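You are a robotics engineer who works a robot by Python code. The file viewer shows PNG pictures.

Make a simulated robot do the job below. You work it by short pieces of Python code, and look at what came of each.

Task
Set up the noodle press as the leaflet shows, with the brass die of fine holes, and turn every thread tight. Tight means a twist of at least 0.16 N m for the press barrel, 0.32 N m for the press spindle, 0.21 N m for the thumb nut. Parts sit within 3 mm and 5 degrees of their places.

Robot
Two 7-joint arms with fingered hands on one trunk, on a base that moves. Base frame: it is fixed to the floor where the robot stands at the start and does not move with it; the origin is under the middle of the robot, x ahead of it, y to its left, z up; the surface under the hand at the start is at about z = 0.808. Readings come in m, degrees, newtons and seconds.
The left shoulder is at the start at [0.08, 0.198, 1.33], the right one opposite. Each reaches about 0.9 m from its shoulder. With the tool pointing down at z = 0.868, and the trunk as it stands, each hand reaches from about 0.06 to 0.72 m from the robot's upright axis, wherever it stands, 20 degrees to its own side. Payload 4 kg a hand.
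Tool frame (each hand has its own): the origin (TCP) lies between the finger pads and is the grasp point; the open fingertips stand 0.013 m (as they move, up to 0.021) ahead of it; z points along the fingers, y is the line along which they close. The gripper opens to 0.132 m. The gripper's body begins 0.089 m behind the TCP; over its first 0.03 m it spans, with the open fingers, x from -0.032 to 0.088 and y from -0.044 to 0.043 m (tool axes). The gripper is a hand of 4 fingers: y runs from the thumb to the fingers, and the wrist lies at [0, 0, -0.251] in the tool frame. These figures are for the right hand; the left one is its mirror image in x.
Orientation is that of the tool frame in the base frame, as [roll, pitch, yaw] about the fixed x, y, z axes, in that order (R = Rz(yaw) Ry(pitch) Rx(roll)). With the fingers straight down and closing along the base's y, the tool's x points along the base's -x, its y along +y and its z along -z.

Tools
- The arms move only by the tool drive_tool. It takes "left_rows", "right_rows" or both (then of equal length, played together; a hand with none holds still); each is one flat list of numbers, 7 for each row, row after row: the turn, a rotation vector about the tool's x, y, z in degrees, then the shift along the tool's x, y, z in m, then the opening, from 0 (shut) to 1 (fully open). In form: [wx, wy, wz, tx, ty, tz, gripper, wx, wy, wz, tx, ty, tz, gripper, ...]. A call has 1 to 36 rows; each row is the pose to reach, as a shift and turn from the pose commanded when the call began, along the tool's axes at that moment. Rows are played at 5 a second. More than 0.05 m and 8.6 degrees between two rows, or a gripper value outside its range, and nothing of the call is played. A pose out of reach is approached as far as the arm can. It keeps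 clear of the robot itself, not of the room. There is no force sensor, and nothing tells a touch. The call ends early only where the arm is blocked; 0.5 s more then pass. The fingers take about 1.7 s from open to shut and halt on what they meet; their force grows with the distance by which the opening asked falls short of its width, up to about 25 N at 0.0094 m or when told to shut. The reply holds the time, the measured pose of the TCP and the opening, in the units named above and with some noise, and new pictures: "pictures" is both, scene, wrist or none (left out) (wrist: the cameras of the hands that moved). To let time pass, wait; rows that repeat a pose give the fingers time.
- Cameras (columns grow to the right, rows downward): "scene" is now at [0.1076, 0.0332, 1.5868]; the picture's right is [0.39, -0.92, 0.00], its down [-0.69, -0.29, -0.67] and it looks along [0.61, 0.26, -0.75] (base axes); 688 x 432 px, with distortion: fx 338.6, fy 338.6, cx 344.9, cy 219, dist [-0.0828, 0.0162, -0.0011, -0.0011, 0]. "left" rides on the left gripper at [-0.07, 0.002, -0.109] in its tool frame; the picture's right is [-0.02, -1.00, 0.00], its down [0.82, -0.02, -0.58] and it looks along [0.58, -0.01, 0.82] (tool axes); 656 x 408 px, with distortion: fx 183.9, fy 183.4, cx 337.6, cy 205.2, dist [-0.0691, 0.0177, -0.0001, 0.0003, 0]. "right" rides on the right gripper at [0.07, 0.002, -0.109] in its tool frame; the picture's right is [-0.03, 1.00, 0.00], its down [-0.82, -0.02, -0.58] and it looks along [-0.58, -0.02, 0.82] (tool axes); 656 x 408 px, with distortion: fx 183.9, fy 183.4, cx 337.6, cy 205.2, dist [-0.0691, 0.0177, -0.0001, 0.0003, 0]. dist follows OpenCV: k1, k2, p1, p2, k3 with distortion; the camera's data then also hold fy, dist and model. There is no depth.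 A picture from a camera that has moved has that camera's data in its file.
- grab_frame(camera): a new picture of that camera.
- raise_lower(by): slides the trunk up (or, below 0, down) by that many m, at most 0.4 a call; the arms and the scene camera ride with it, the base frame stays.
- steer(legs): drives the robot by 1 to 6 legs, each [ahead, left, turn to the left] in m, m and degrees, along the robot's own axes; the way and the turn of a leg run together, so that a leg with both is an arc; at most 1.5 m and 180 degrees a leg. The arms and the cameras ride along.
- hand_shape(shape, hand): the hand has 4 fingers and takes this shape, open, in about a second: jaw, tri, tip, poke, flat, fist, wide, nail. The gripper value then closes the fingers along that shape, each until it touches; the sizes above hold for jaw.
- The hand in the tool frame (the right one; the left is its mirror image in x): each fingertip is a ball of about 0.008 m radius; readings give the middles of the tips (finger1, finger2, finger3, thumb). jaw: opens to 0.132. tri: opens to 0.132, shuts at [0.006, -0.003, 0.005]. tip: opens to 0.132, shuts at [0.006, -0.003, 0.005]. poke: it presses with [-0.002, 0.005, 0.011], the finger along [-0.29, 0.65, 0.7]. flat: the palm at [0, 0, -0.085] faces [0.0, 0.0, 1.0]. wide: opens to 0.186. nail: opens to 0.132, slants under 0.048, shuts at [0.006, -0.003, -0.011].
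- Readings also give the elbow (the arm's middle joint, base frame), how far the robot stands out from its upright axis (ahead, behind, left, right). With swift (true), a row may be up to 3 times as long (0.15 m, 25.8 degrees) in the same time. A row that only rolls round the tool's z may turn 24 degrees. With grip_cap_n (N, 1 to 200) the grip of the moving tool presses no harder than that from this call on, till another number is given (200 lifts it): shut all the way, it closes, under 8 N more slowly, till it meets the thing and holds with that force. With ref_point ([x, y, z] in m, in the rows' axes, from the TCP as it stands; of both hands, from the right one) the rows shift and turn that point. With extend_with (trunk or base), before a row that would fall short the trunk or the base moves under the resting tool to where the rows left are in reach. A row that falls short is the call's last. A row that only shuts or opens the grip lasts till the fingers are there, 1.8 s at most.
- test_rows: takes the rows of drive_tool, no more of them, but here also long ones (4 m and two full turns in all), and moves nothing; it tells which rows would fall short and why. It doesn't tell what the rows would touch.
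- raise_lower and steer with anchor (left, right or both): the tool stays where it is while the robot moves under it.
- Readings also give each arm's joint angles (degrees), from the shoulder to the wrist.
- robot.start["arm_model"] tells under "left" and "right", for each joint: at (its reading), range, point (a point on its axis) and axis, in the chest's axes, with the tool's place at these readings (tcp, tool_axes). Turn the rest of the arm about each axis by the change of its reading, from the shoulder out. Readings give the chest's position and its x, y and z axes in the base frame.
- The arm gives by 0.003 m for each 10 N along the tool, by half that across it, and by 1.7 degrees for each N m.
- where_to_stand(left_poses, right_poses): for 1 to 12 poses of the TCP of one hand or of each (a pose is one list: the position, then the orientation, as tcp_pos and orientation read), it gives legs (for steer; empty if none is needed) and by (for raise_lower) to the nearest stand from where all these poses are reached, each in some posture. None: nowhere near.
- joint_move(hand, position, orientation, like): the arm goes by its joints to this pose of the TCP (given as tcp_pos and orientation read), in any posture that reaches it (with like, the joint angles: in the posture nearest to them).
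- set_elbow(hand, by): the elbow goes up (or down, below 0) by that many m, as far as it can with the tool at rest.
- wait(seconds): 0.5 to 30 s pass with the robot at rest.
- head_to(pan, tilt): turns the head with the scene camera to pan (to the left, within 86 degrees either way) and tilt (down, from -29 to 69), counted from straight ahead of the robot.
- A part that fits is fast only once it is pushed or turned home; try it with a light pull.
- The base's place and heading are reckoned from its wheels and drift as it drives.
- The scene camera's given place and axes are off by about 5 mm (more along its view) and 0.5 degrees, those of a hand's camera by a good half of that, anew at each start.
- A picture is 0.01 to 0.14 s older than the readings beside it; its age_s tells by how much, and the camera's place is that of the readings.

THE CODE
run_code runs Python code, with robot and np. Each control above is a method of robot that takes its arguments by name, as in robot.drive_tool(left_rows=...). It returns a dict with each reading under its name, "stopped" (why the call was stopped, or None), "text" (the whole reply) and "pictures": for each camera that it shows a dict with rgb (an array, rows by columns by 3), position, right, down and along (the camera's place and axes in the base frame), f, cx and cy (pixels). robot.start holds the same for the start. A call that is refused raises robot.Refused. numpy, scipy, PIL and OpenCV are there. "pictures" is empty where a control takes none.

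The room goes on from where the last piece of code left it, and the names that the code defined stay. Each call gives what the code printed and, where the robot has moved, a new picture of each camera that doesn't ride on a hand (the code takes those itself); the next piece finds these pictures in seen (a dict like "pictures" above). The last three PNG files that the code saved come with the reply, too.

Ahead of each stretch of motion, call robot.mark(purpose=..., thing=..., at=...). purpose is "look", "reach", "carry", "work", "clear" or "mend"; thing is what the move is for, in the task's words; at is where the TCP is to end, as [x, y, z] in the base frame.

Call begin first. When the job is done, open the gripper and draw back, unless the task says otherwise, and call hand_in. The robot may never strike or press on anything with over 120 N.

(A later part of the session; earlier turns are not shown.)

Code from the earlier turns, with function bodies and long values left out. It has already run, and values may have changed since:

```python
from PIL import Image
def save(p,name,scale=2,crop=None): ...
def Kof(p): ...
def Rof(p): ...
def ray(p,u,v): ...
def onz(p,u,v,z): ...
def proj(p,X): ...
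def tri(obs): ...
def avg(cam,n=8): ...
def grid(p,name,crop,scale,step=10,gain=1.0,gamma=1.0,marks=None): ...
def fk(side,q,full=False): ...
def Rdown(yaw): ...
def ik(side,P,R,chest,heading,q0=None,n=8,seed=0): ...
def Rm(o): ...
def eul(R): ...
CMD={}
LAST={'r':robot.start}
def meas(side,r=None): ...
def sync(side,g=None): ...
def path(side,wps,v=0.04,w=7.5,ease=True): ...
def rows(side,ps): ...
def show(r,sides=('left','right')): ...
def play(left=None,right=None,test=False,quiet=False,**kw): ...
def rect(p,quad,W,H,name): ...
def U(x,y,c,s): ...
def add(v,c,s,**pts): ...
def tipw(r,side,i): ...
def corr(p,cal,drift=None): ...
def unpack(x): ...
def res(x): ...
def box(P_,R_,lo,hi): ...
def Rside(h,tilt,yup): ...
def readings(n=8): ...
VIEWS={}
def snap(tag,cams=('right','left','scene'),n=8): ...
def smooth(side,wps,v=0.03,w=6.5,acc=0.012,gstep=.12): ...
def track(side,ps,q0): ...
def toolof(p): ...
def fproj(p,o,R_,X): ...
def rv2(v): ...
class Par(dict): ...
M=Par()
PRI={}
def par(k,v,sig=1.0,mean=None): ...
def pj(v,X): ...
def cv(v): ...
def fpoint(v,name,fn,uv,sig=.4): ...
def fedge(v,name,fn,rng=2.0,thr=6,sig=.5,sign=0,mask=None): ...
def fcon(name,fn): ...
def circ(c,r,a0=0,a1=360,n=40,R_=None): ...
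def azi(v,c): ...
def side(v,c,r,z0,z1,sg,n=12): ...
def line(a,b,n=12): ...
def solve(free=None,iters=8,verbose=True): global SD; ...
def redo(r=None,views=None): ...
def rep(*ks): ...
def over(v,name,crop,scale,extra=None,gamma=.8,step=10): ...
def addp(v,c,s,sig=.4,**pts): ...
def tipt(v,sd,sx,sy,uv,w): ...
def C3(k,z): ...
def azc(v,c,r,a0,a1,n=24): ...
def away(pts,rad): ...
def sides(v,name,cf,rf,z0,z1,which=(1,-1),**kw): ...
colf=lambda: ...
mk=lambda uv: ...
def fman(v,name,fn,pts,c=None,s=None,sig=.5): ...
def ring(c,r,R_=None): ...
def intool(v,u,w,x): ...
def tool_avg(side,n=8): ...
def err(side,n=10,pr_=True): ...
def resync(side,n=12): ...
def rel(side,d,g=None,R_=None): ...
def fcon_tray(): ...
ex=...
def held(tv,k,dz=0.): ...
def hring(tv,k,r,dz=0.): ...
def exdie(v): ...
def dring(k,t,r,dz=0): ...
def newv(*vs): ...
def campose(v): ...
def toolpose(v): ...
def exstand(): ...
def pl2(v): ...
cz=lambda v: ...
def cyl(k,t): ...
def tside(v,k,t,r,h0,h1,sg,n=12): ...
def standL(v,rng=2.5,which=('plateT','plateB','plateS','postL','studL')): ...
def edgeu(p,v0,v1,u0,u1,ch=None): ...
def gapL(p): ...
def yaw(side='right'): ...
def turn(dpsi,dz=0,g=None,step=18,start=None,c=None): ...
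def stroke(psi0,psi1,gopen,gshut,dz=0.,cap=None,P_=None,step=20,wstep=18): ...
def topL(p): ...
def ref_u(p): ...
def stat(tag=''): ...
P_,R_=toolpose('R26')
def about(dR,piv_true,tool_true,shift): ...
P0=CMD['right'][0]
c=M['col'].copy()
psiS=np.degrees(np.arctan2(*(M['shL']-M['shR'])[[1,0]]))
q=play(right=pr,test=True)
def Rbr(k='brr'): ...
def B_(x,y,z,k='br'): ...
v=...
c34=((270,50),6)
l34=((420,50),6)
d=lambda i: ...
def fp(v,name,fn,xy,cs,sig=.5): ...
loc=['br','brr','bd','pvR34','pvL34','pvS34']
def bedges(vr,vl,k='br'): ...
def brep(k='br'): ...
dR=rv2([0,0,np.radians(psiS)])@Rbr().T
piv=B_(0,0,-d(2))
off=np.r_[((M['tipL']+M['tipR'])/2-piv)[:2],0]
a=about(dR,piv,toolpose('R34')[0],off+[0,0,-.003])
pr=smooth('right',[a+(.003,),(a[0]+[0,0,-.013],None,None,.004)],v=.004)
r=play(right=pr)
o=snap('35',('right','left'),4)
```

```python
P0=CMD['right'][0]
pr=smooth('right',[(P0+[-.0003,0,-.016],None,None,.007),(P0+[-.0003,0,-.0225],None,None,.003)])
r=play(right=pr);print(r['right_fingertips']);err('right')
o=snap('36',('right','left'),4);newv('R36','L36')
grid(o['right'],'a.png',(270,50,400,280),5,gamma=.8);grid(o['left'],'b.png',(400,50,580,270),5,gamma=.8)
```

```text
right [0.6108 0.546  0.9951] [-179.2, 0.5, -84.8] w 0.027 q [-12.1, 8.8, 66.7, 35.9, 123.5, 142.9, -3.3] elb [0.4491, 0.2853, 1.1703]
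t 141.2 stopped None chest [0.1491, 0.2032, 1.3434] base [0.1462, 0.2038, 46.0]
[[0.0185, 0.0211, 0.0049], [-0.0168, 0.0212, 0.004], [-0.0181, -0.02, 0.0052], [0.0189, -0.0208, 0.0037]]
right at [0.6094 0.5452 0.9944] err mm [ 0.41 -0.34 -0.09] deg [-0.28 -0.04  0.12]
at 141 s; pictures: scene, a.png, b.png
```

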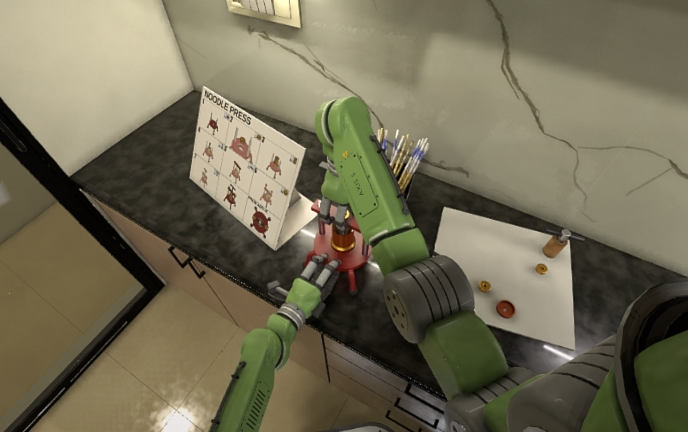

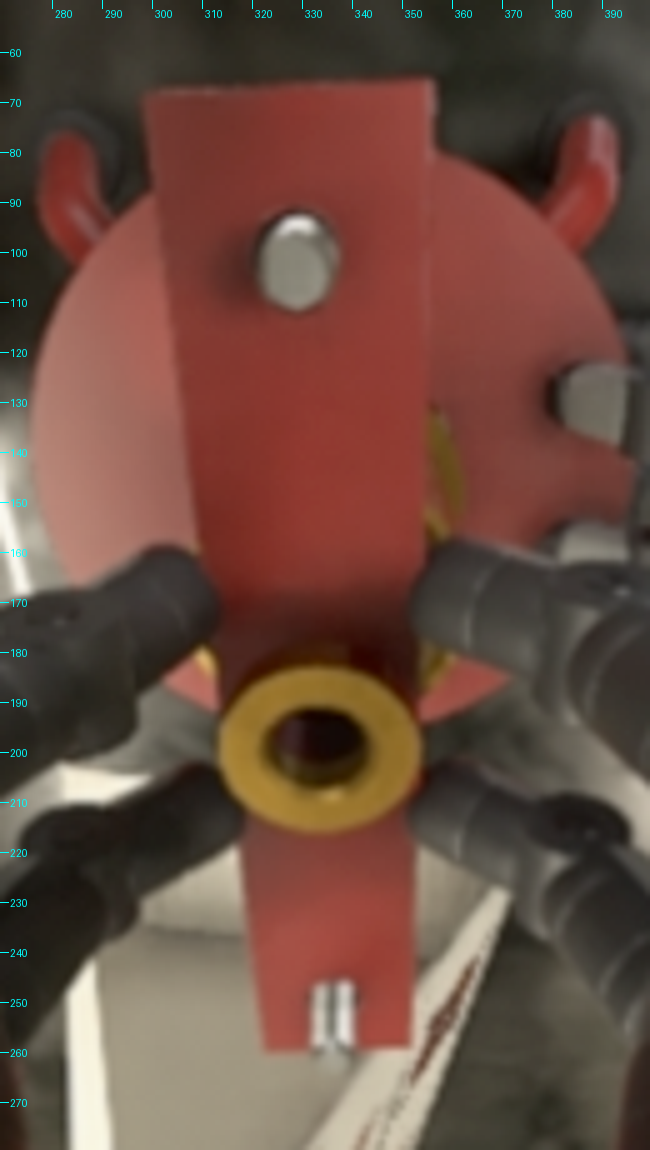

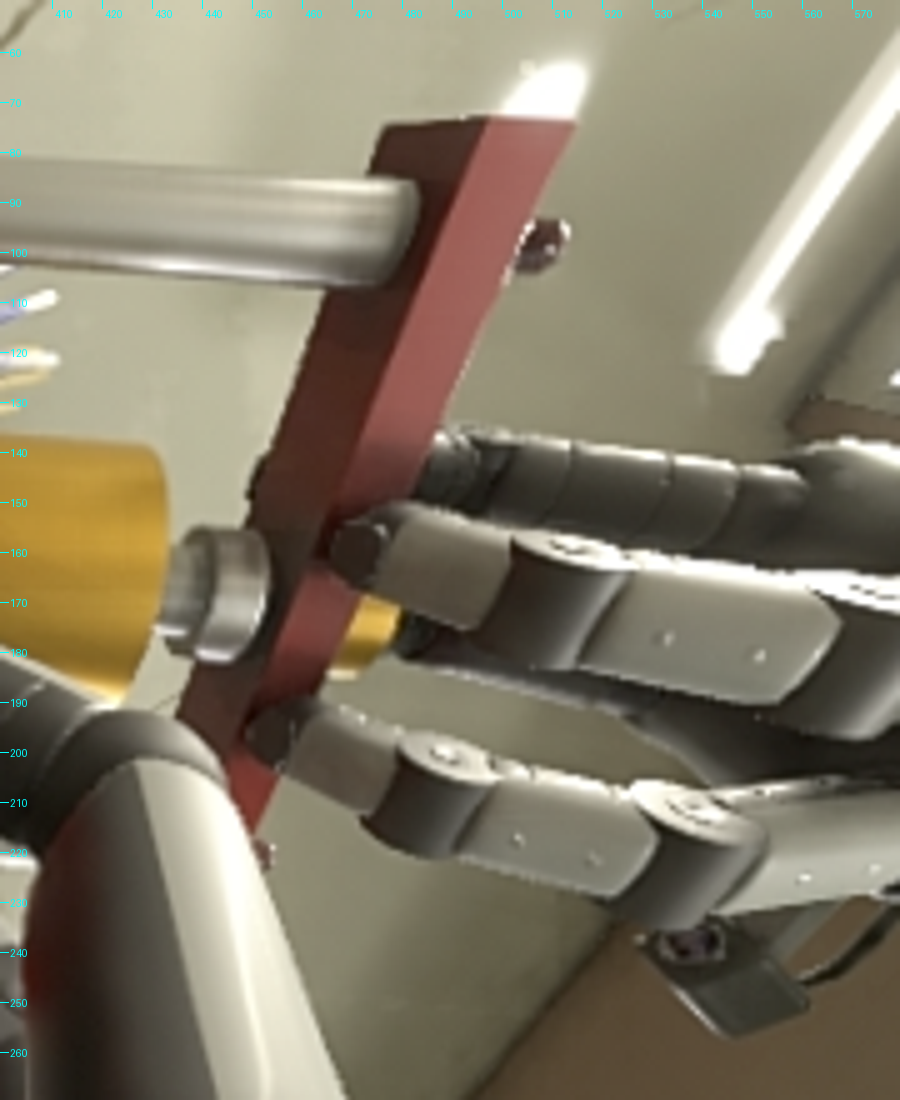

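```python
newv('R23')
grid(VIEWS['R6'],'a.png',(180,20,250,95),14,gamma=.8);grid(VIEWS['R23'],'b.png',(325,25,390,90),14,gamma=.7);grid(VIEWS['L32'],'c.png',(305,250,345,295),24,gamma=.8)
```

```text
at 141 s; pictures: a.png, b.png, c.png
```

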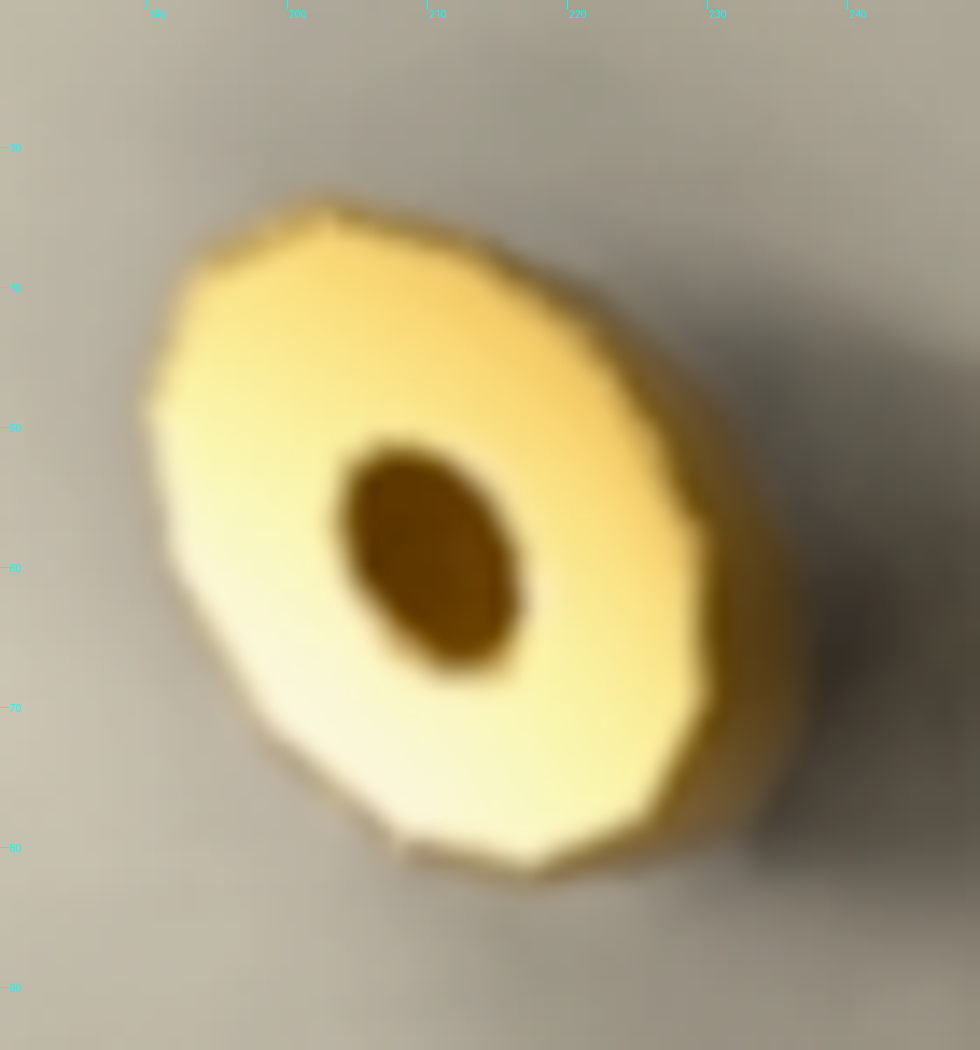

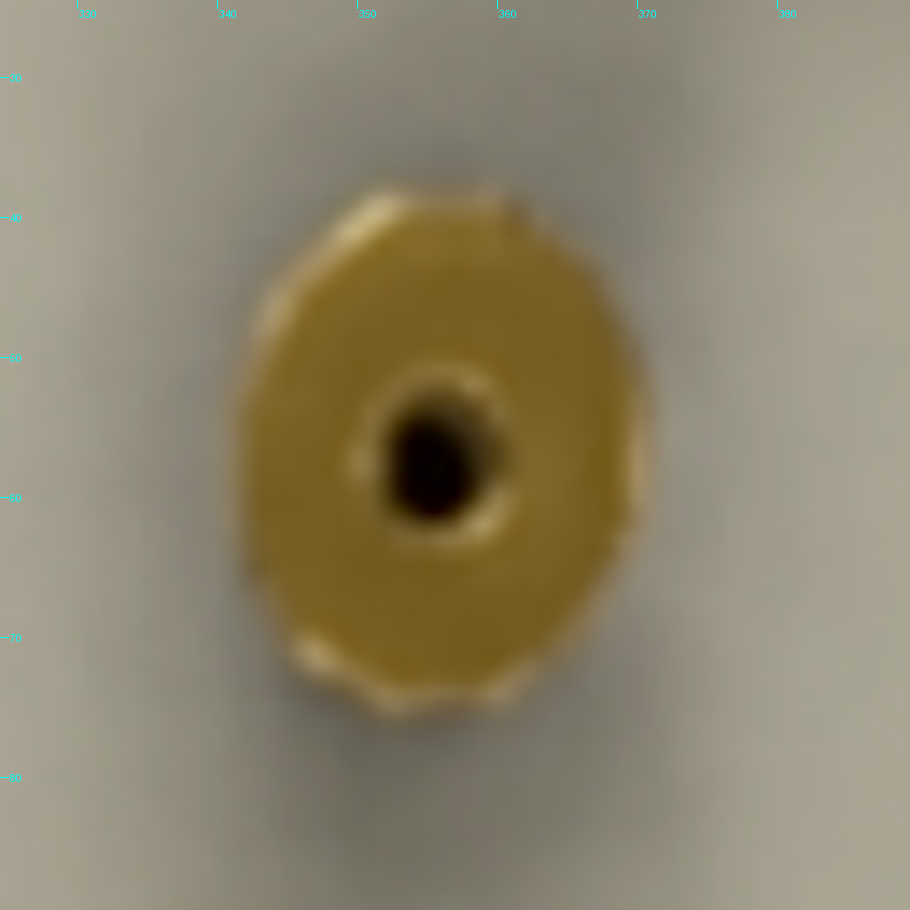

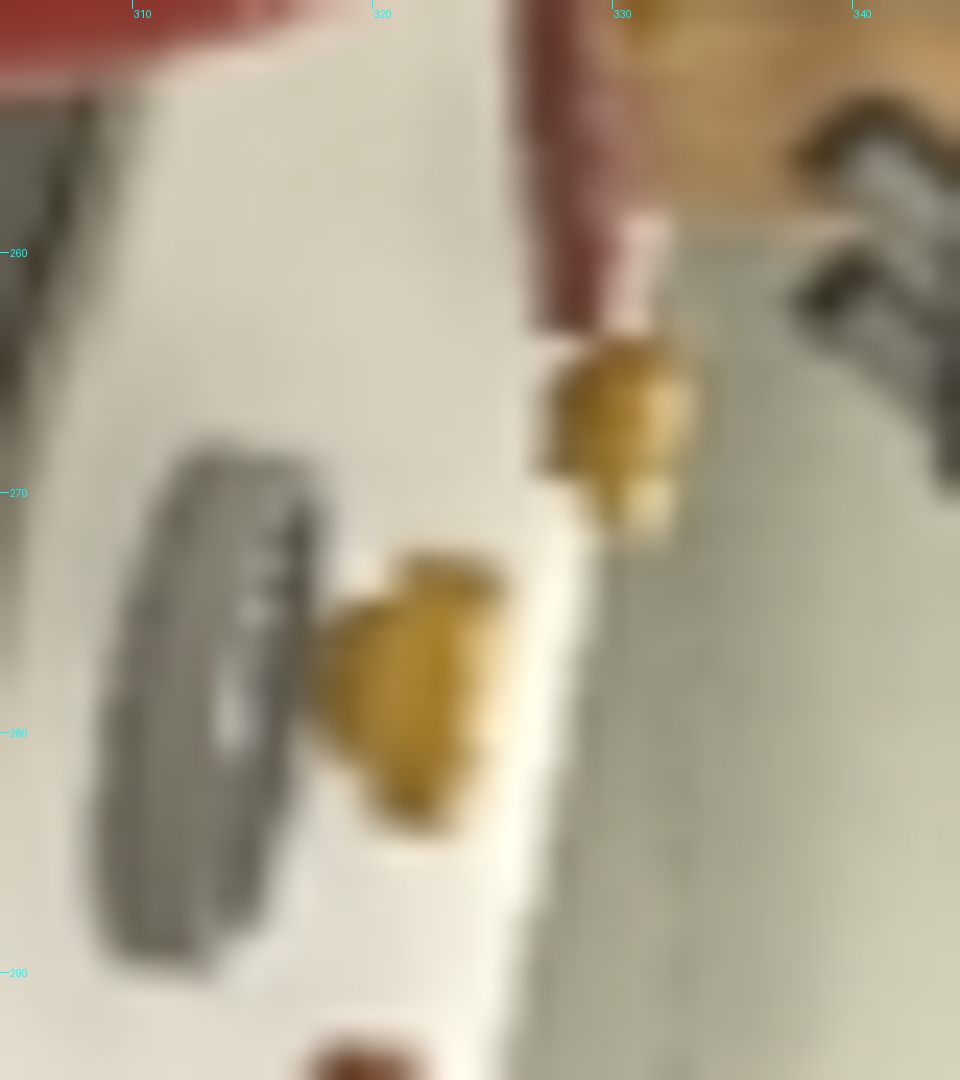

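```python
par('rnut',.0145,.003);par('hnut',.009,.004)
cc=((180,20),14)
fman('R6','nutT',lambda:ring(M['nut2'],M['rnut'][0]),[(325,205),(195,268),(145,410),(172,570),(265,730),(400,848),(535,875),(650,815),(712,690),(705,535),(600,335)],*cc)
fman('R6','nutB',lambda:ring(M['nut2']-[0,0,M['hnut'][0]],M['rnut'][0]),[(805,620),(795,740),(750,830)],*cc)
fman('R23','nutT',lambda:ring(M['nut1'],M['rnut'][0]),[(375,190),(505,190),(600,275),(652,400),(635,545),(575,645),(505,705),(390,713),(300,665),(248,560),(240,420),(268,300)],(325,25),14)
solve(free=['rnut','hnut','nut1','nut2','pvR23']);rep('rnut','hnut','nut1','nut2')
```

```text
bad: []
rnut [0.0144] +- [0.1]
hnut [0.0107] +- [0.73]
nut1 [0.7386 0.2027 0.8328] +- [0.33 0.29 0.48]
nut2 [0.8755 0.0948 0.8327] +- [0.18 0.27 0.47]
at 141 s; pictures: none, as the robot has not moved
```

```python
robot.mark(purpose='clear',thing='bridge',at=[0.609,0.545,1.04])
r=play(right=[rel('right',[0,0,0],.33)],quiet=True)
P0=CMD['right'][0];N=M['nut1'].copy()
robot.mark(purpose='reach',thing='thumb nut',at=[N[0],N[1],0.833])
pr=smooth('right',[(P0+[0,0,.02],None,None,.012),((P0[0]+.008,P0[1]-.004,1.035),Rdown(98),None),((0.665,0.48,1.04),Rdown(108),None),((0.725,0.32,0.975),Rdown(135),None),((0.738,0.215,0.90),Rdown(160),None),((N[0],N[1],0.865),Rdown(165),None,.02)],v=.035,w=7.5)
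q=play(right=pr,test=True)
if 'every row' in q['text']:
    r=play(right=pr);err('right')
    o=snap('37');newv('R37','L37')
    over('R37','a.png',(260,100,410,240),8,circ(M['nut1'],.0144,n=24))
    over('L37','b.png',(330,50,540,270),5,exstand());over('S37','c.png',(300,180,390,270),11,exstand())
```

```text
every row is in reach
right fingertips at the last pose, as now bent (base frame): [[0.749, 0.169, 0.86], [0.715, 0.18, 0.859], [0.73, 0.237, 0.859], [0.766, 0.226, 0.86]]
right [0.7409 0.2026 0.8652] [180.0, 0.1, -14.9] w 0.0435 q [34.4, -21.8, 76.7, 41.4, 139.8, 118.7, -103.6] elb [0.4377, 0.1392, 1.1206]
t 146.1 stopped None chest [0.1489, 0.2011, 1.3428] base [0.1462, 0.2038, 46.0]
right at [0.737  0.2022 0.8636] err mm [-1.64 -0.45 -1.37] deg [-0.2   0.17  0.04]
at 146 s; pictures: scene, a.png, b.png, c.png
```

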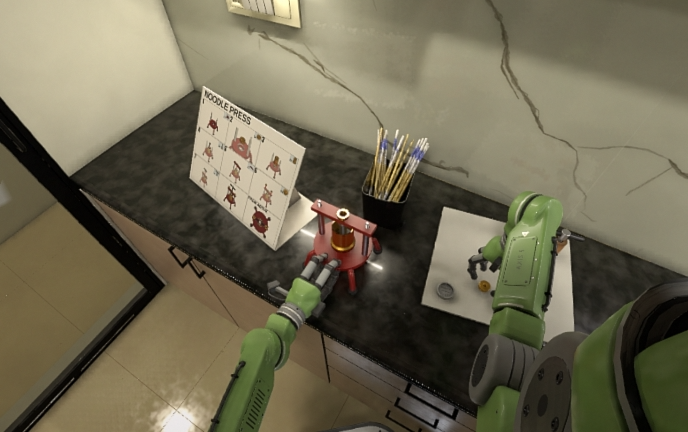

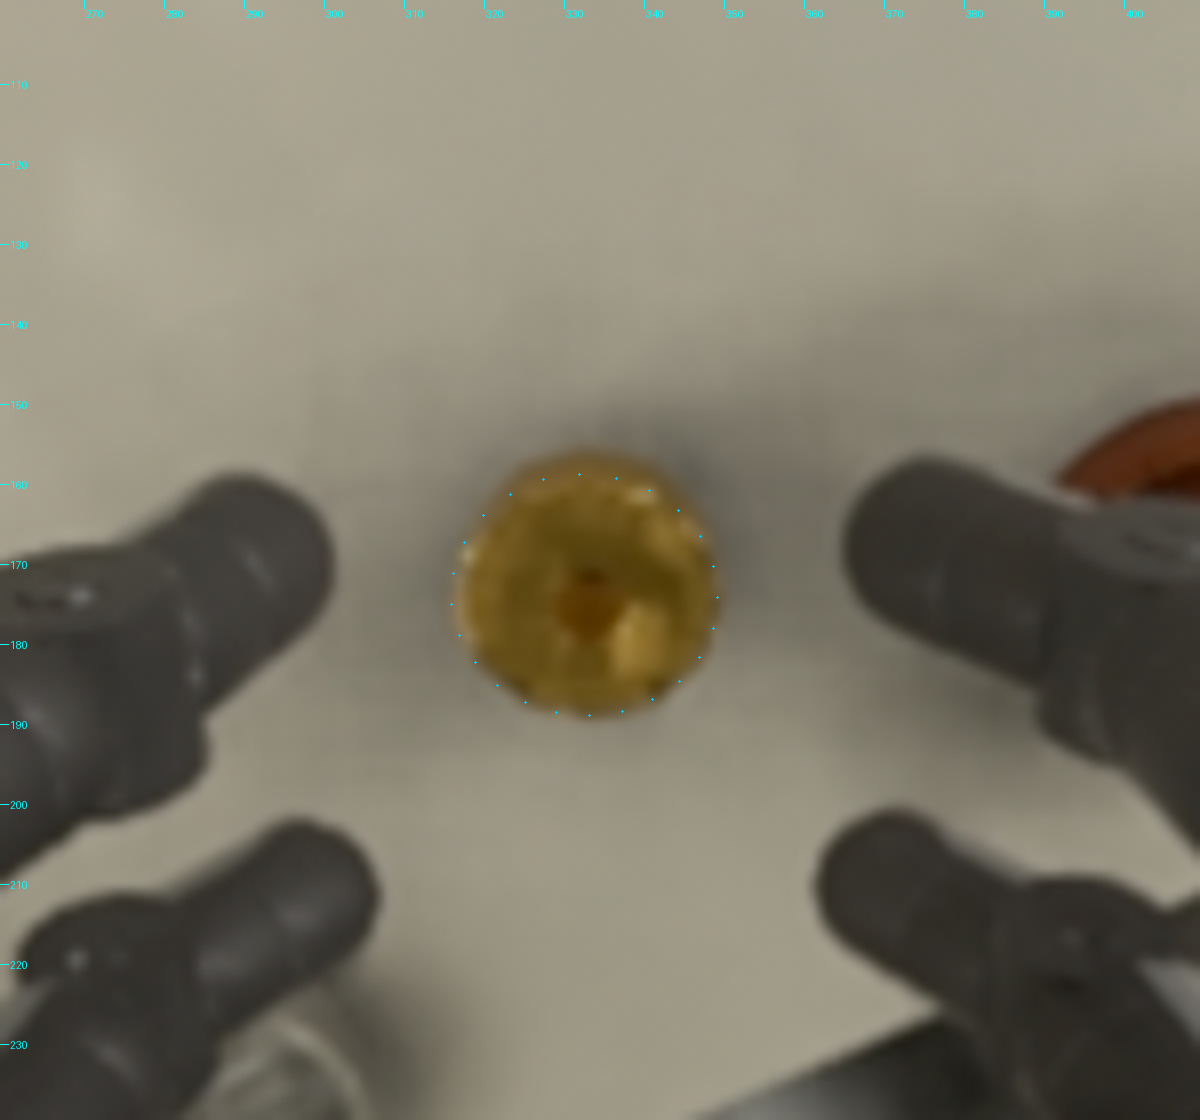

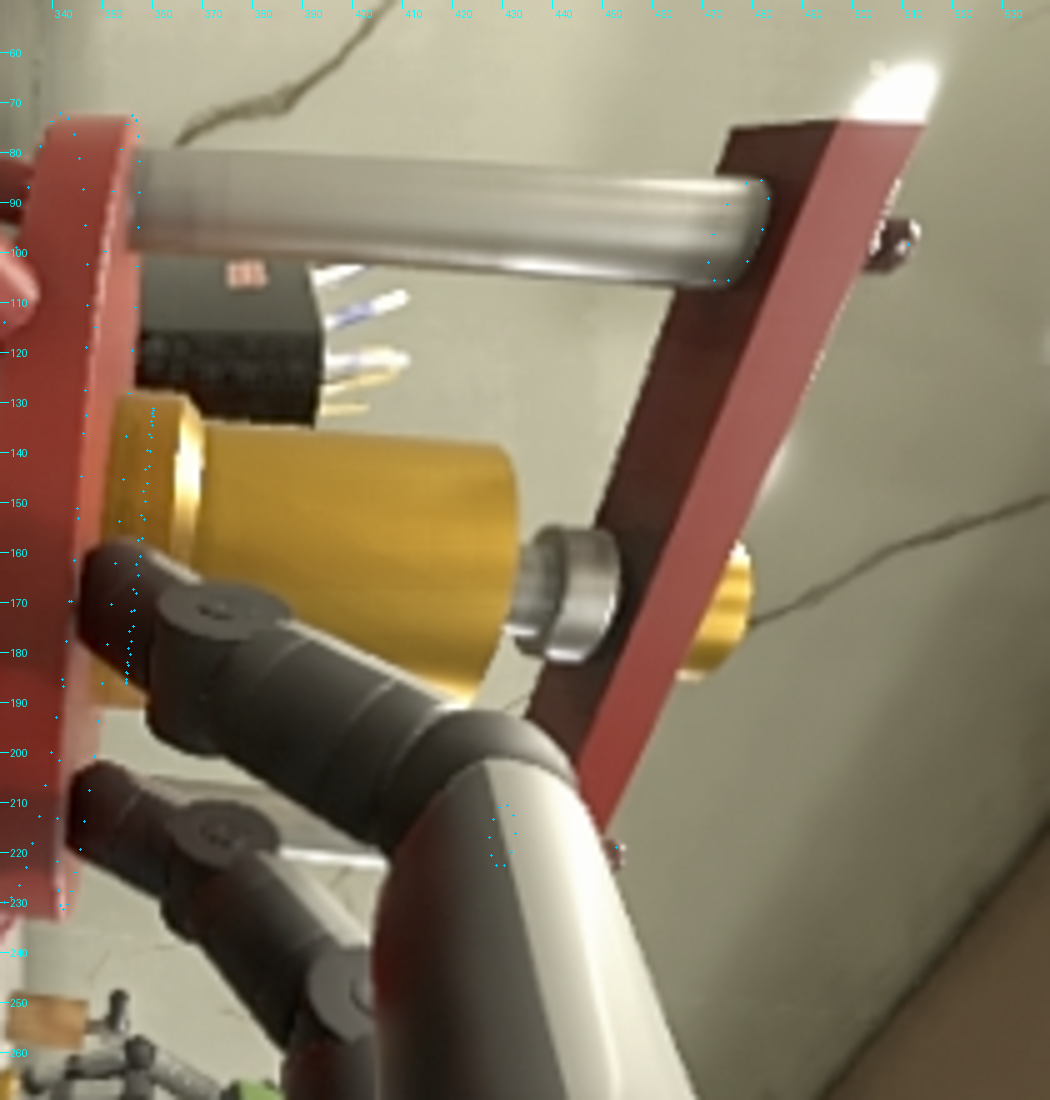

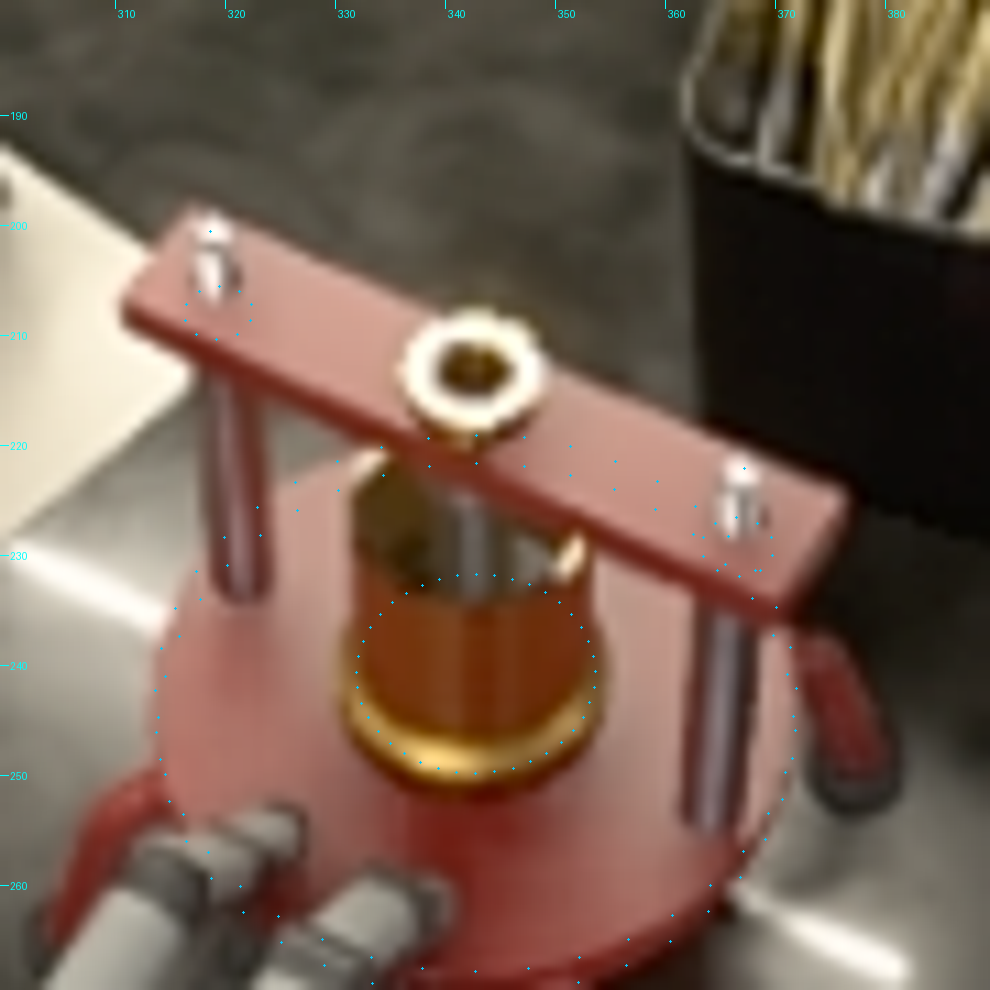

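```python
import inspect
o=snap('38')
grid(VIEWS['R38'],'a.png',(237,130,437,330),5,10)
Image.fromarray(VIEWS['S38']['rgb']).resize((1376,864),Image.BICUBIC).save('b.png')
Image.fromarray(VIEWS['R38']['rgb']).resize((1312,816),Image.BICUBIC).save('c.png')
print({k:np.round(v,4) for k,v in M.items()})
```

```text
{'calscene': array([-0.0066,  0.0018,  0.0036,  0.0029,  0.0024, -0.0001]), 'calright': array([-0.0029,  0.0069,  0.0018,  0.0021,  0.0011, -0.0051]), 'calleft': array([-0.0044,  0.0038, -0.0011,  0.0006,  0.0012, -0.0017]), 'dr0': array([-0.0028,  0.0008,  0.0108]), 'dr1': array([ 0.    ,  0.0012, -0.0003]), 'A': array([0.6117, 0.3115, 0.8167]), 'B': array([ 0.7149, -0.0417,  0.8165]), 'C': array([1.0303, 0.0497, 0.8167]), 'D': array([0.9263, 0.4044, 0.8167]), 'bar': array([0.7764, 0.0583, 0.8875]), 'boss': array([0.8511, 0.2074, 0.8357]), 'brass': array([0.9171, 0.209 , 0.8251]), 'col': array([0.609 , 0.545 , 0.8916]), 'fFR': array([0.6843, 0.4837, 0.8137]), 'fNL': array([0.5267, 0.6008, 0.8255]), 'fNR': array([0.5467, 0.4681, 0.8162]), 'hL': array([0.8337, 0.2669, 0.8284]), 'hR': array([0.8686, 0.1479, 0.8284]), 'nut1': array([0.7386, 0.2027, 0.8328]), 'nut2': array([0.8755, 0.0948, 0.8327]), 'pist': array([0.7638, 0.2918, 0.9003]), 'red': array([0.7159, 0.1345, 0.8252]), 'shL': array([0.6023, 0.6069, 0.9822]), 'shR': array([0.6158, 0.4838, 0.9821]), 'spin': array([0.9504, 0.089 , 0.9101]), 'star': array([0.7152, 0.1344, 0.8199]), 'steel': array([0.6742, 0.2787, 0.8253]), 'tipL': array([0.6023, 0.607 , 1.0086]), 'tipR': array([0.6158, 0.4838, 1.0086]), 'die': array([0.8902, 0.2577, 0.8253]), 'pvS3': array([ 0.0001,  0.    ,  0.0001, -0.0002, -0.0002,  0.    ]), 'pvS2': array([ 0.0001, -0.0005,  0.0005, -0.    ,  0.0001,  0.0002]), 'pvS1': array([-0.0002,  0.0002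,  0.0001,  0.0001,  0.0002,  0.    ]), 'pvS0': array([-0.0001,  0.0003, -0.0001,  0.0001,  0.0002, -0.0004]), 'pvR0': array([ 0.0005,  0.0006,  0.0003,  0.0002, -0.0001, -0.0001]), 'pvR1': array([ 0.0001,  0.0001, -0.0003, -0.0002,  0.0002, -0.0001]), 'pvR3': array([ 0.0005,  0.0008, -0.0004,  0.0003,  0.0001,  0.0003]), 'pvR5': array([-0.0005, -0.0009,  0.0001, -0.0001,  0.0004, -0.0006]), 'pvR6': array([ 0.0001, -0.0005,  0.0005, -0.0002, -0.0003,  0.0004]), 'pvL6': array([ 0.0006,  0.0001, -0.0011, -0.0002, -0.0003, -0.0001]), 'pvS6': array([-0.    , -0.    , -0.0005,  0.0001, -0.    ,  0.0001]), 'rdie': array([0.0219]), 'rbar': array([0.0262]), 'plate': array([0.8844, 0.8729, 0.0731]), 'rcol': array([0.0271, 0.0231]), 'rpost': array([0.0072, 0.0037]), 'pvR4': array([-0.0011, -0.0001,  0.0001,  0.    ,  0.0006, -0.0003]), 'pvR7': array([ 0.0004,  0.0001, -0.0001,  0.0002, -0.0008,  0.0001]), 'pvR9': array([-0.0004,  0.0002, -0.0001, -0.0004,  0.001 ,  0.0002]), 'pvL9': array([-0.0003, -0.0005,  0.0006,  0.0001,  0.0002, -0.0003]), 'hd': array([-0.0007,  0.0011,  0.0008]), 'hdie': array([0.0099]), 'pvS9': array([ 0.0001,  0.0001, -0.    ,  0.0001, -0.0001, -0.    ]), 'pvR10': array([ 0.0001,  0.0001, -0.    ,  0.0003, -0.0003,  0.0003]), 'pvL10': array([-0.0001,  0.0002,  0.0001,  0.0002,  0.0002,  0.0004]), 'pvS10': array([0., 0., 0., 0., 0., 0.]), 'pvR11': array([-0.    ,  0.    , -0.    ,  0.0002, -0.    ,  0.0005]), 'pvL11': array([-0.0001,  0.0001,  0.    ,  0.0001,  0.0001,  0.0004]), 'pvR12': array([ 0.0002, -0.0001,  0.    , -0.0005, -0.0006, -0.0001]), 'pvL12': array([-0.0001,  0.0002,  0.0002,  0.0001,  0.0002,  0.0003]), 'd12': array([0.6096, 0.5451, 0.8987]), 't12': array([ 0.0739, -0.1197]), 'pvR13': array([ 0.0002, -0.0001,  0.    , -0.0006, -0.0008, -0.0006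]), 'pvL13': array([-0.0001,  0.0001,  0.0001,  0.0002,  0.0002,  0.0002]), 'd13': array([0.6096, 0.5449, 0.8946]), 't13': array([0., 0.]), 'offL': array([-0.0024, -0.0024,  0.0017]), 'pvR14': array([0., 0., 0., 0., 0., 0.]), 'pvL14': array([-0.    ,  0.0007, -0.0004, -0.0001, -0.0004,  0.0014]), 'pvR15': array([0., 0., 0., 0., 0., 0.]), 'pvL15': array([ 0.0004,  0.0004, -0.    ,  0.0014, -0.0016,  0.0009]), 'pvR16': array([-0.0001,  0.    ,  0.0001,  0.0001,  0.0001,  0.0009]), 'pvL16': array([ 0.0004,  0.0005,  0.0001,  0.0013, -0.0015,  0.0007]), 'pvS16': array([0., 0., 0., 0., 0., 0.]), 'bb': array([0.6078, 0.5454, 0.9157]), 'bt': array([0.0015, 0.0054]), 'rfl': array([0.0306]), 'hbar': array([0.0704]), 'pvR17': array([0., 0., 0., 0., 0., 0.]), 'pvL17': array([0., 0., 0., 0., 0., 0.]), 'pvR18': array([0., 0., 0., 0., 0., 0.]), 'pvL18': array([0., 0., 0., 0., 0., 0.]), 'pvS20': array([0., 0., 0., 0., 0., 0.]), 'pvR22': array([-0.0002,  0.0001, -0.0001,  0.0006,  0.0005,  0.0003]), 'pvL22': array([0., 0., 0., 0., 0., 0.]), 'rcap': array([0.0129]), 'rpis': array([0.0227]), 'zpis': array([0.8376]), 'pvR24': array([0., 0., 0., 0., 0., 0.]), 'pvR25': array([-0.0001,  0.0004,  0.0002,  0.0012,  0.0001,  0.0001]), 'pist2': array([0.7637, 0.2915]), 'pvR26': array([0., 0., 0., 0., 0., 0.]), 'pvR27': array([0., 0., 0., 0., 0., 0.]), 'pvR28': array([-0.    , -0.0002, -0.0001, -0.0006, -0.0009, -0.0001]), 'pvL28': array([ 0.0005, -0.0001,  0.0003,  0.0003, -0.0018,  0.0019]), 'pvS28': array([0., 0., 0., 0., 0., 0.]), 'pb': array([0.6098, 0.5443, 0.9664]), 'pt': array([ 0.0055, -0.0569]), 'zbar': array([0.9551]), 'hp': array([0.0219, 0.083 , 0.0009]), 'rstem': array([0.0089]), 'pvR29': array([0., 0., 0., 0., 0., 0.]), 'pvL29': array([0., 0., 0., 0., 0., 0.]), 'pvR30': array([0., 0.,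 0., 0., 0., 0.]), 'pvL30': array([0., 0., 0., 0., 0., 0.]), 'pvR31': array([0., 0., 0., 0., 0., 0.]), 'pvL31': array([0., 0., 0., 0., 0., 0.]), 'pvR32': array([0., 0., 0., 0., 0., 0.]), 'pvL32': array([0., 0., 0., 0., 0., 0.]), 'pvS32': array([0., 0., 0., 0., 0., 0.]), 'pvR33': array([0., 0., 0., 0., 0., 0.]), 'pvR34': array([-0.0014,  0.0022, -0.0004, -0.0019, -0.0009, -0.0014]), 'pvL34': array([-0.0003,  0.0018,  0.0007,  0.0001, -0.0019,  0.002 ]), 'pvS34': array([ 0.0001,  0.0001, -0.0003,  0.0004, -0.0001, -0.0002]), 'br': array([0.6088, 0.5448, 1.0302]), 'brr': array([-0.0143,  0.0104,  1.698 ]), 'bd': array([0.0776, 0.0148, 0.0113, 0.0619, 0.0047, 0.0141, 0.0077]), 'pvR35': array([0., 0., 0., 0., 0., 0.]), 'pvL35': array([0., 0., 0., 0., 0., 0.]), 'pvR36': array([0., 0., 0., 0., 0., 0.]), 'pvL36': array([0., 0., 0., 0., 0., 0.]), 'pvR23': array([-0.0003,  0.    ,  0.0001,  0.0002,  0.0006,  0.0008]), 'rnut': array([0.0144]), 'hnut': array([0.0107]), 'pvR37': array([0., 0., 0., 0., 0., 0.]), 'pvL37': array([0., 0., 0., 0., 0., 0.]), 'pvS37': array([0., 0., 0., 0., 0., 0.])}
at 146 s; pictures: a.png, b.png, c.png
```

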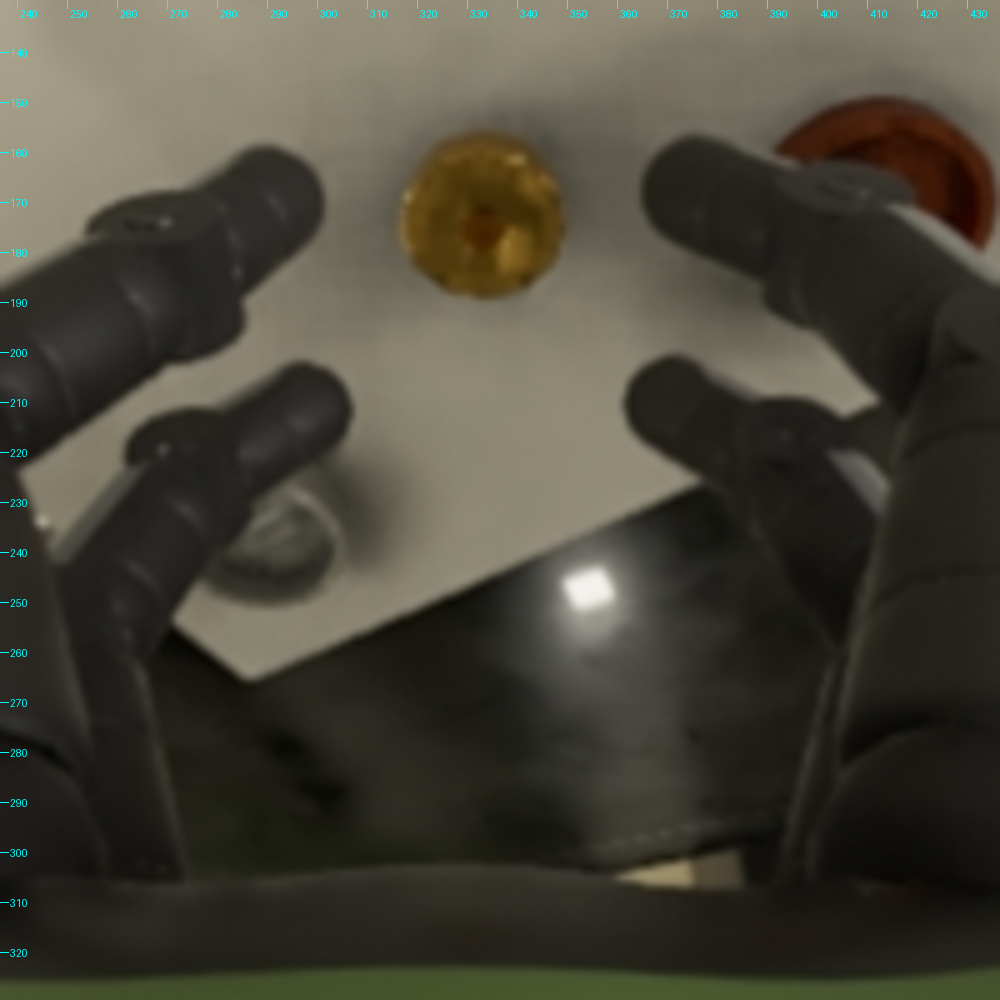

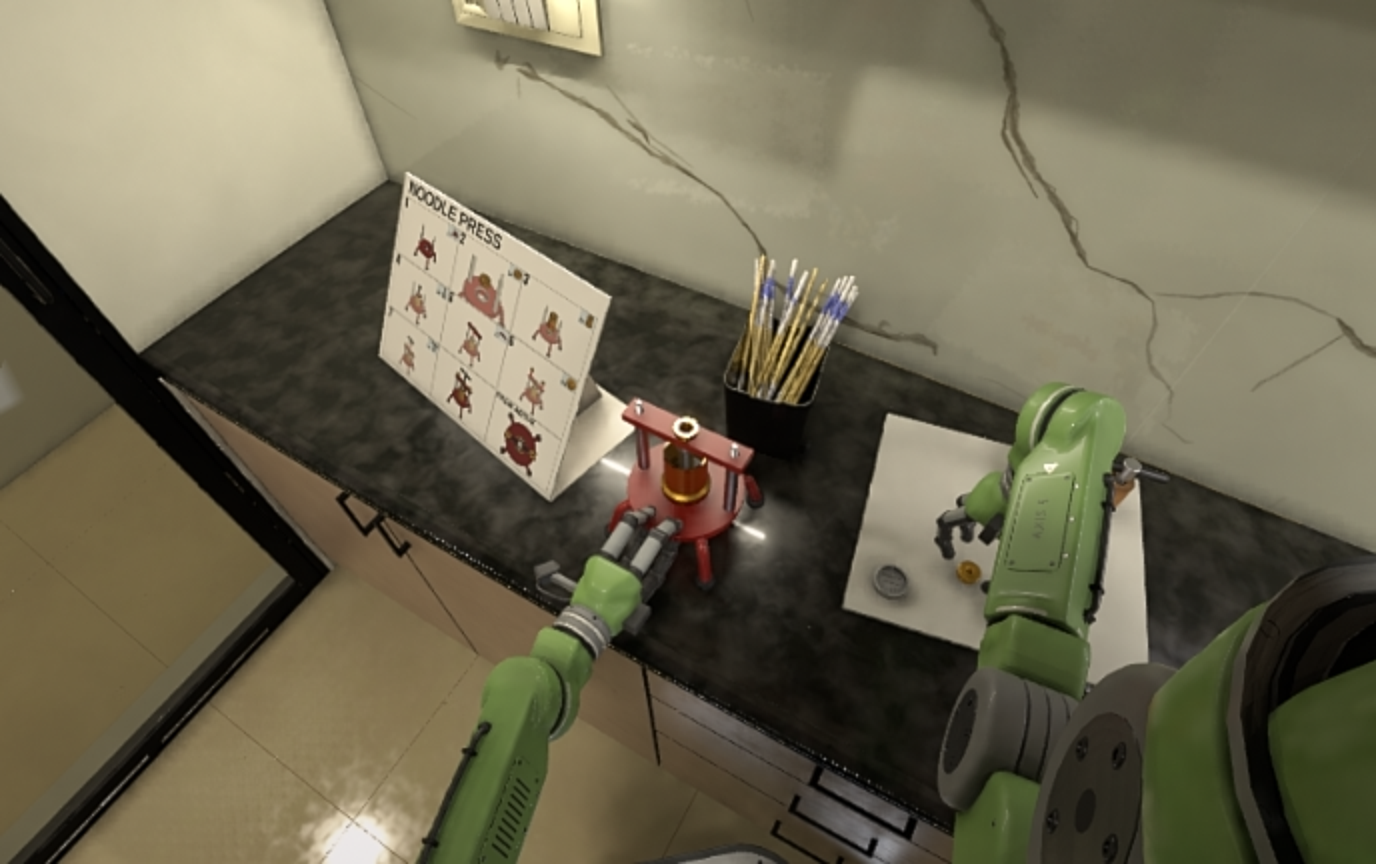

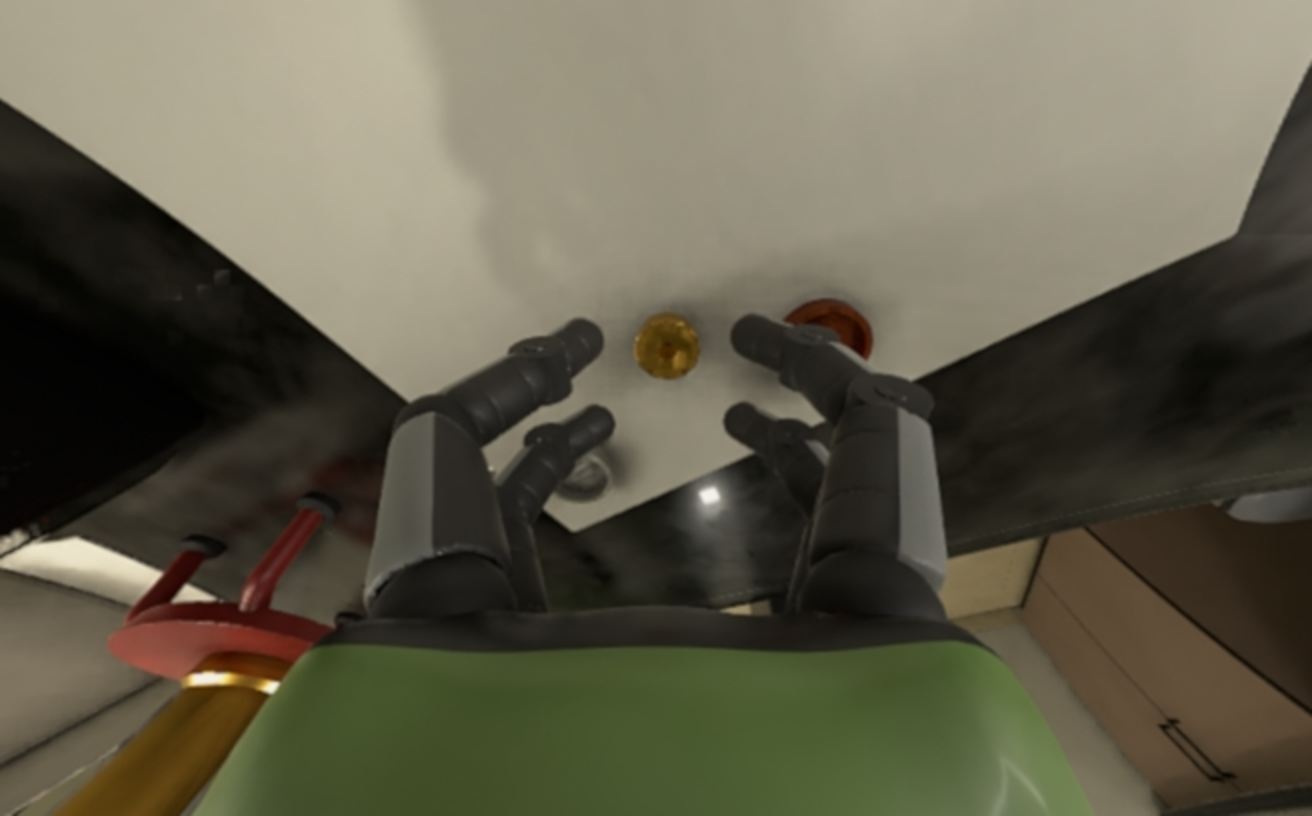

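```python
robot.mark(purpose='reach',thing='thumb nut',at=[0.7395,0.203,0.8338])
R_=CMD['right'][1]
pr=smooth('right',[((0.7395,0.203,0.8338),R_,0.25)],v=0.014)
pr+=[(pr[-1][0],R_,0.0)]
r=play(right=pr,quiet=True,grip_cap_n=25)
stat()
o=snap('39',('right',))
grid(VIEWS['R39'],'a.png',(267,130,407,270),7,10)
```

```text
149.1 None w 0.0002 dyaw 0.0 err [ 1.4 -0.3 -0.4] [-0.22  0.06  0.03] L [ 0.  -0.3  0.3] [-0.19 -0.23 -0.01] q [34.4, -19.5, 71.1, 41.0, 142.7, 113.3, -100.6] tips [[17.7, 2.8, 4.2], [-18.3, 2.5, 2.7], [-17.9, -2.2, 2.4], [20.4, -4.4, 2.4]]
at 149 s; pictures: scene, a.png
```

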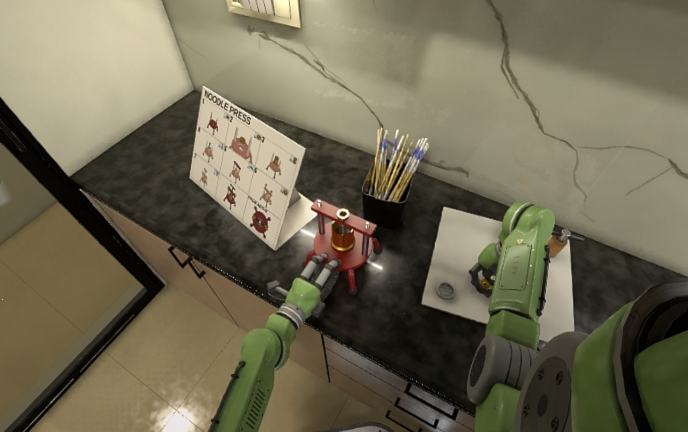

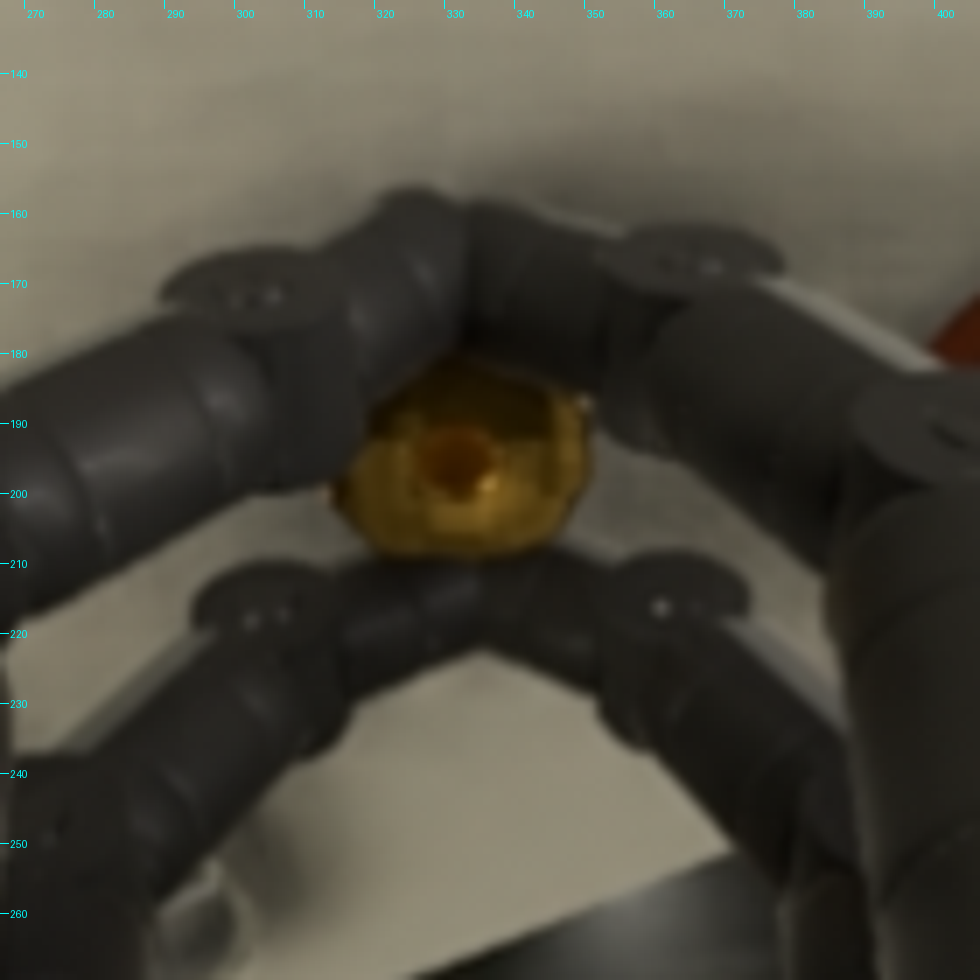

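```python
def tips(n=12,side='right'):
    rs=[robot.grab_frame(camera=side) for i in range(n)]
    T=np.mean([r[side+'_fingertips'] for r in rs],0)*1000;w=np.mean([r[side+'_gripper_width'] for r in rs])*1000
    print('tips',T.round(1).tolist(),'w',round(w,1),'t',rs[-1]['time_s']);return T
T=tips()
o=snap('39',('right','scene'))
v='R39'
P_,R_=toolpose(v);print(P_)
ex=np.vstack([ring(M['nut1'],0.0144)[::3],ring(M['nut1'],0.004)[::8]])
over(v,'a.png',(287,150,387,240),10,ex,gamma=.6)
grid(VIEWS['S39'],'b.png',(455,250,515,310),14,10,gamma=.6)
```

```text
Traceback (most recent call last):
  File "code84", line 5, in <module>
    T=tips()
  File "code84", line 3, in tips
    T=np.mean([r[side+'_fingertips'] for r in rs],0)*1000;w=np.mean([r[side+'_gripper_width'] for r in rs])*1000
               ~^^^^^^^^^^^^^^^^^^^^
KeyError: 'right_fingertips'
at 149 s; pictures: none, as the robot has not moved
```

```python
o=snap('39',('right','scene'))
v='R39'
P_,R_=toolpose(v);print(P_)
ex=np.vstack([ring(M['nut1'],0.0144)[::3],ring(M['nut1'],0.004)[::8]])
over(v,'a.png',(287,150,387,240),10,ex,gamma=.6)
grid(VIEWS['S39'],'b.png',(455,250,515,310),14,10,gamma=.6)
print(LAST['r']['text'])
```

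```text
[0.7409 0.2027 0.8334]
time_s: 149.1
left_tcp_pos: [0.5437, 0.5378, 0.8786]
left_orientation: [-98.0, 0.0, -83.3]
left_gripper_width: 0.0076
left_shape: jaw
left_fingertips: [[-0.0175, 0.0107, 0.0047], [0.0181, 0.0109, 0.0056], [0.018, -0.0109, 0.005], [-0.0185, -0.0107, 0.0049]]
left_joint angles: [-20.4, -24.7, 28.0, 72.2, 113.3, -22.9, 74.5]
left_elbow: [0.039, 0.3847, 1.0242]
right_tcp_pos: [0.7412, 0.2029, 0.8341]
right_orientation: [180.0, 0.1, -15.0]
right_gripper_width: 0.0002
right_shape: jaw
right_fingertips: [[0.0177, 0.0028, 0.0042], [-0.0183, 0.0025, 0.0027], [-0.0179, -0.0022, 0.0024], [0.0204, -0.0044, 0.0024]]
right_joint angles: [34.4, -19.5, 71.1, 41.0, 142.7, 113.3, -100.6]
right_elbow: [0.4379, 0.1424, 1.1095]
right joints allow a turn about the tool's z of: [280.0, -80.0]
trunk travel left (down, up): [-0.749, 0.091]
robot x, y, heading: [0.1462, 0.2038, 46.0]
stands out: [0.55, 0.275, 0.291, 0.515]
chest position: [0.149, 0.2012, 1.3427]
chest axes: [[0.6936, 0.7203, -0.0016], [-0.7203, 0.6936, 0.0005], [0.0015, 0.0008, 1.0]]
head pan, tilt: [-10.0, 52.1]
at 149 s; pictures: a.png, b.png
```

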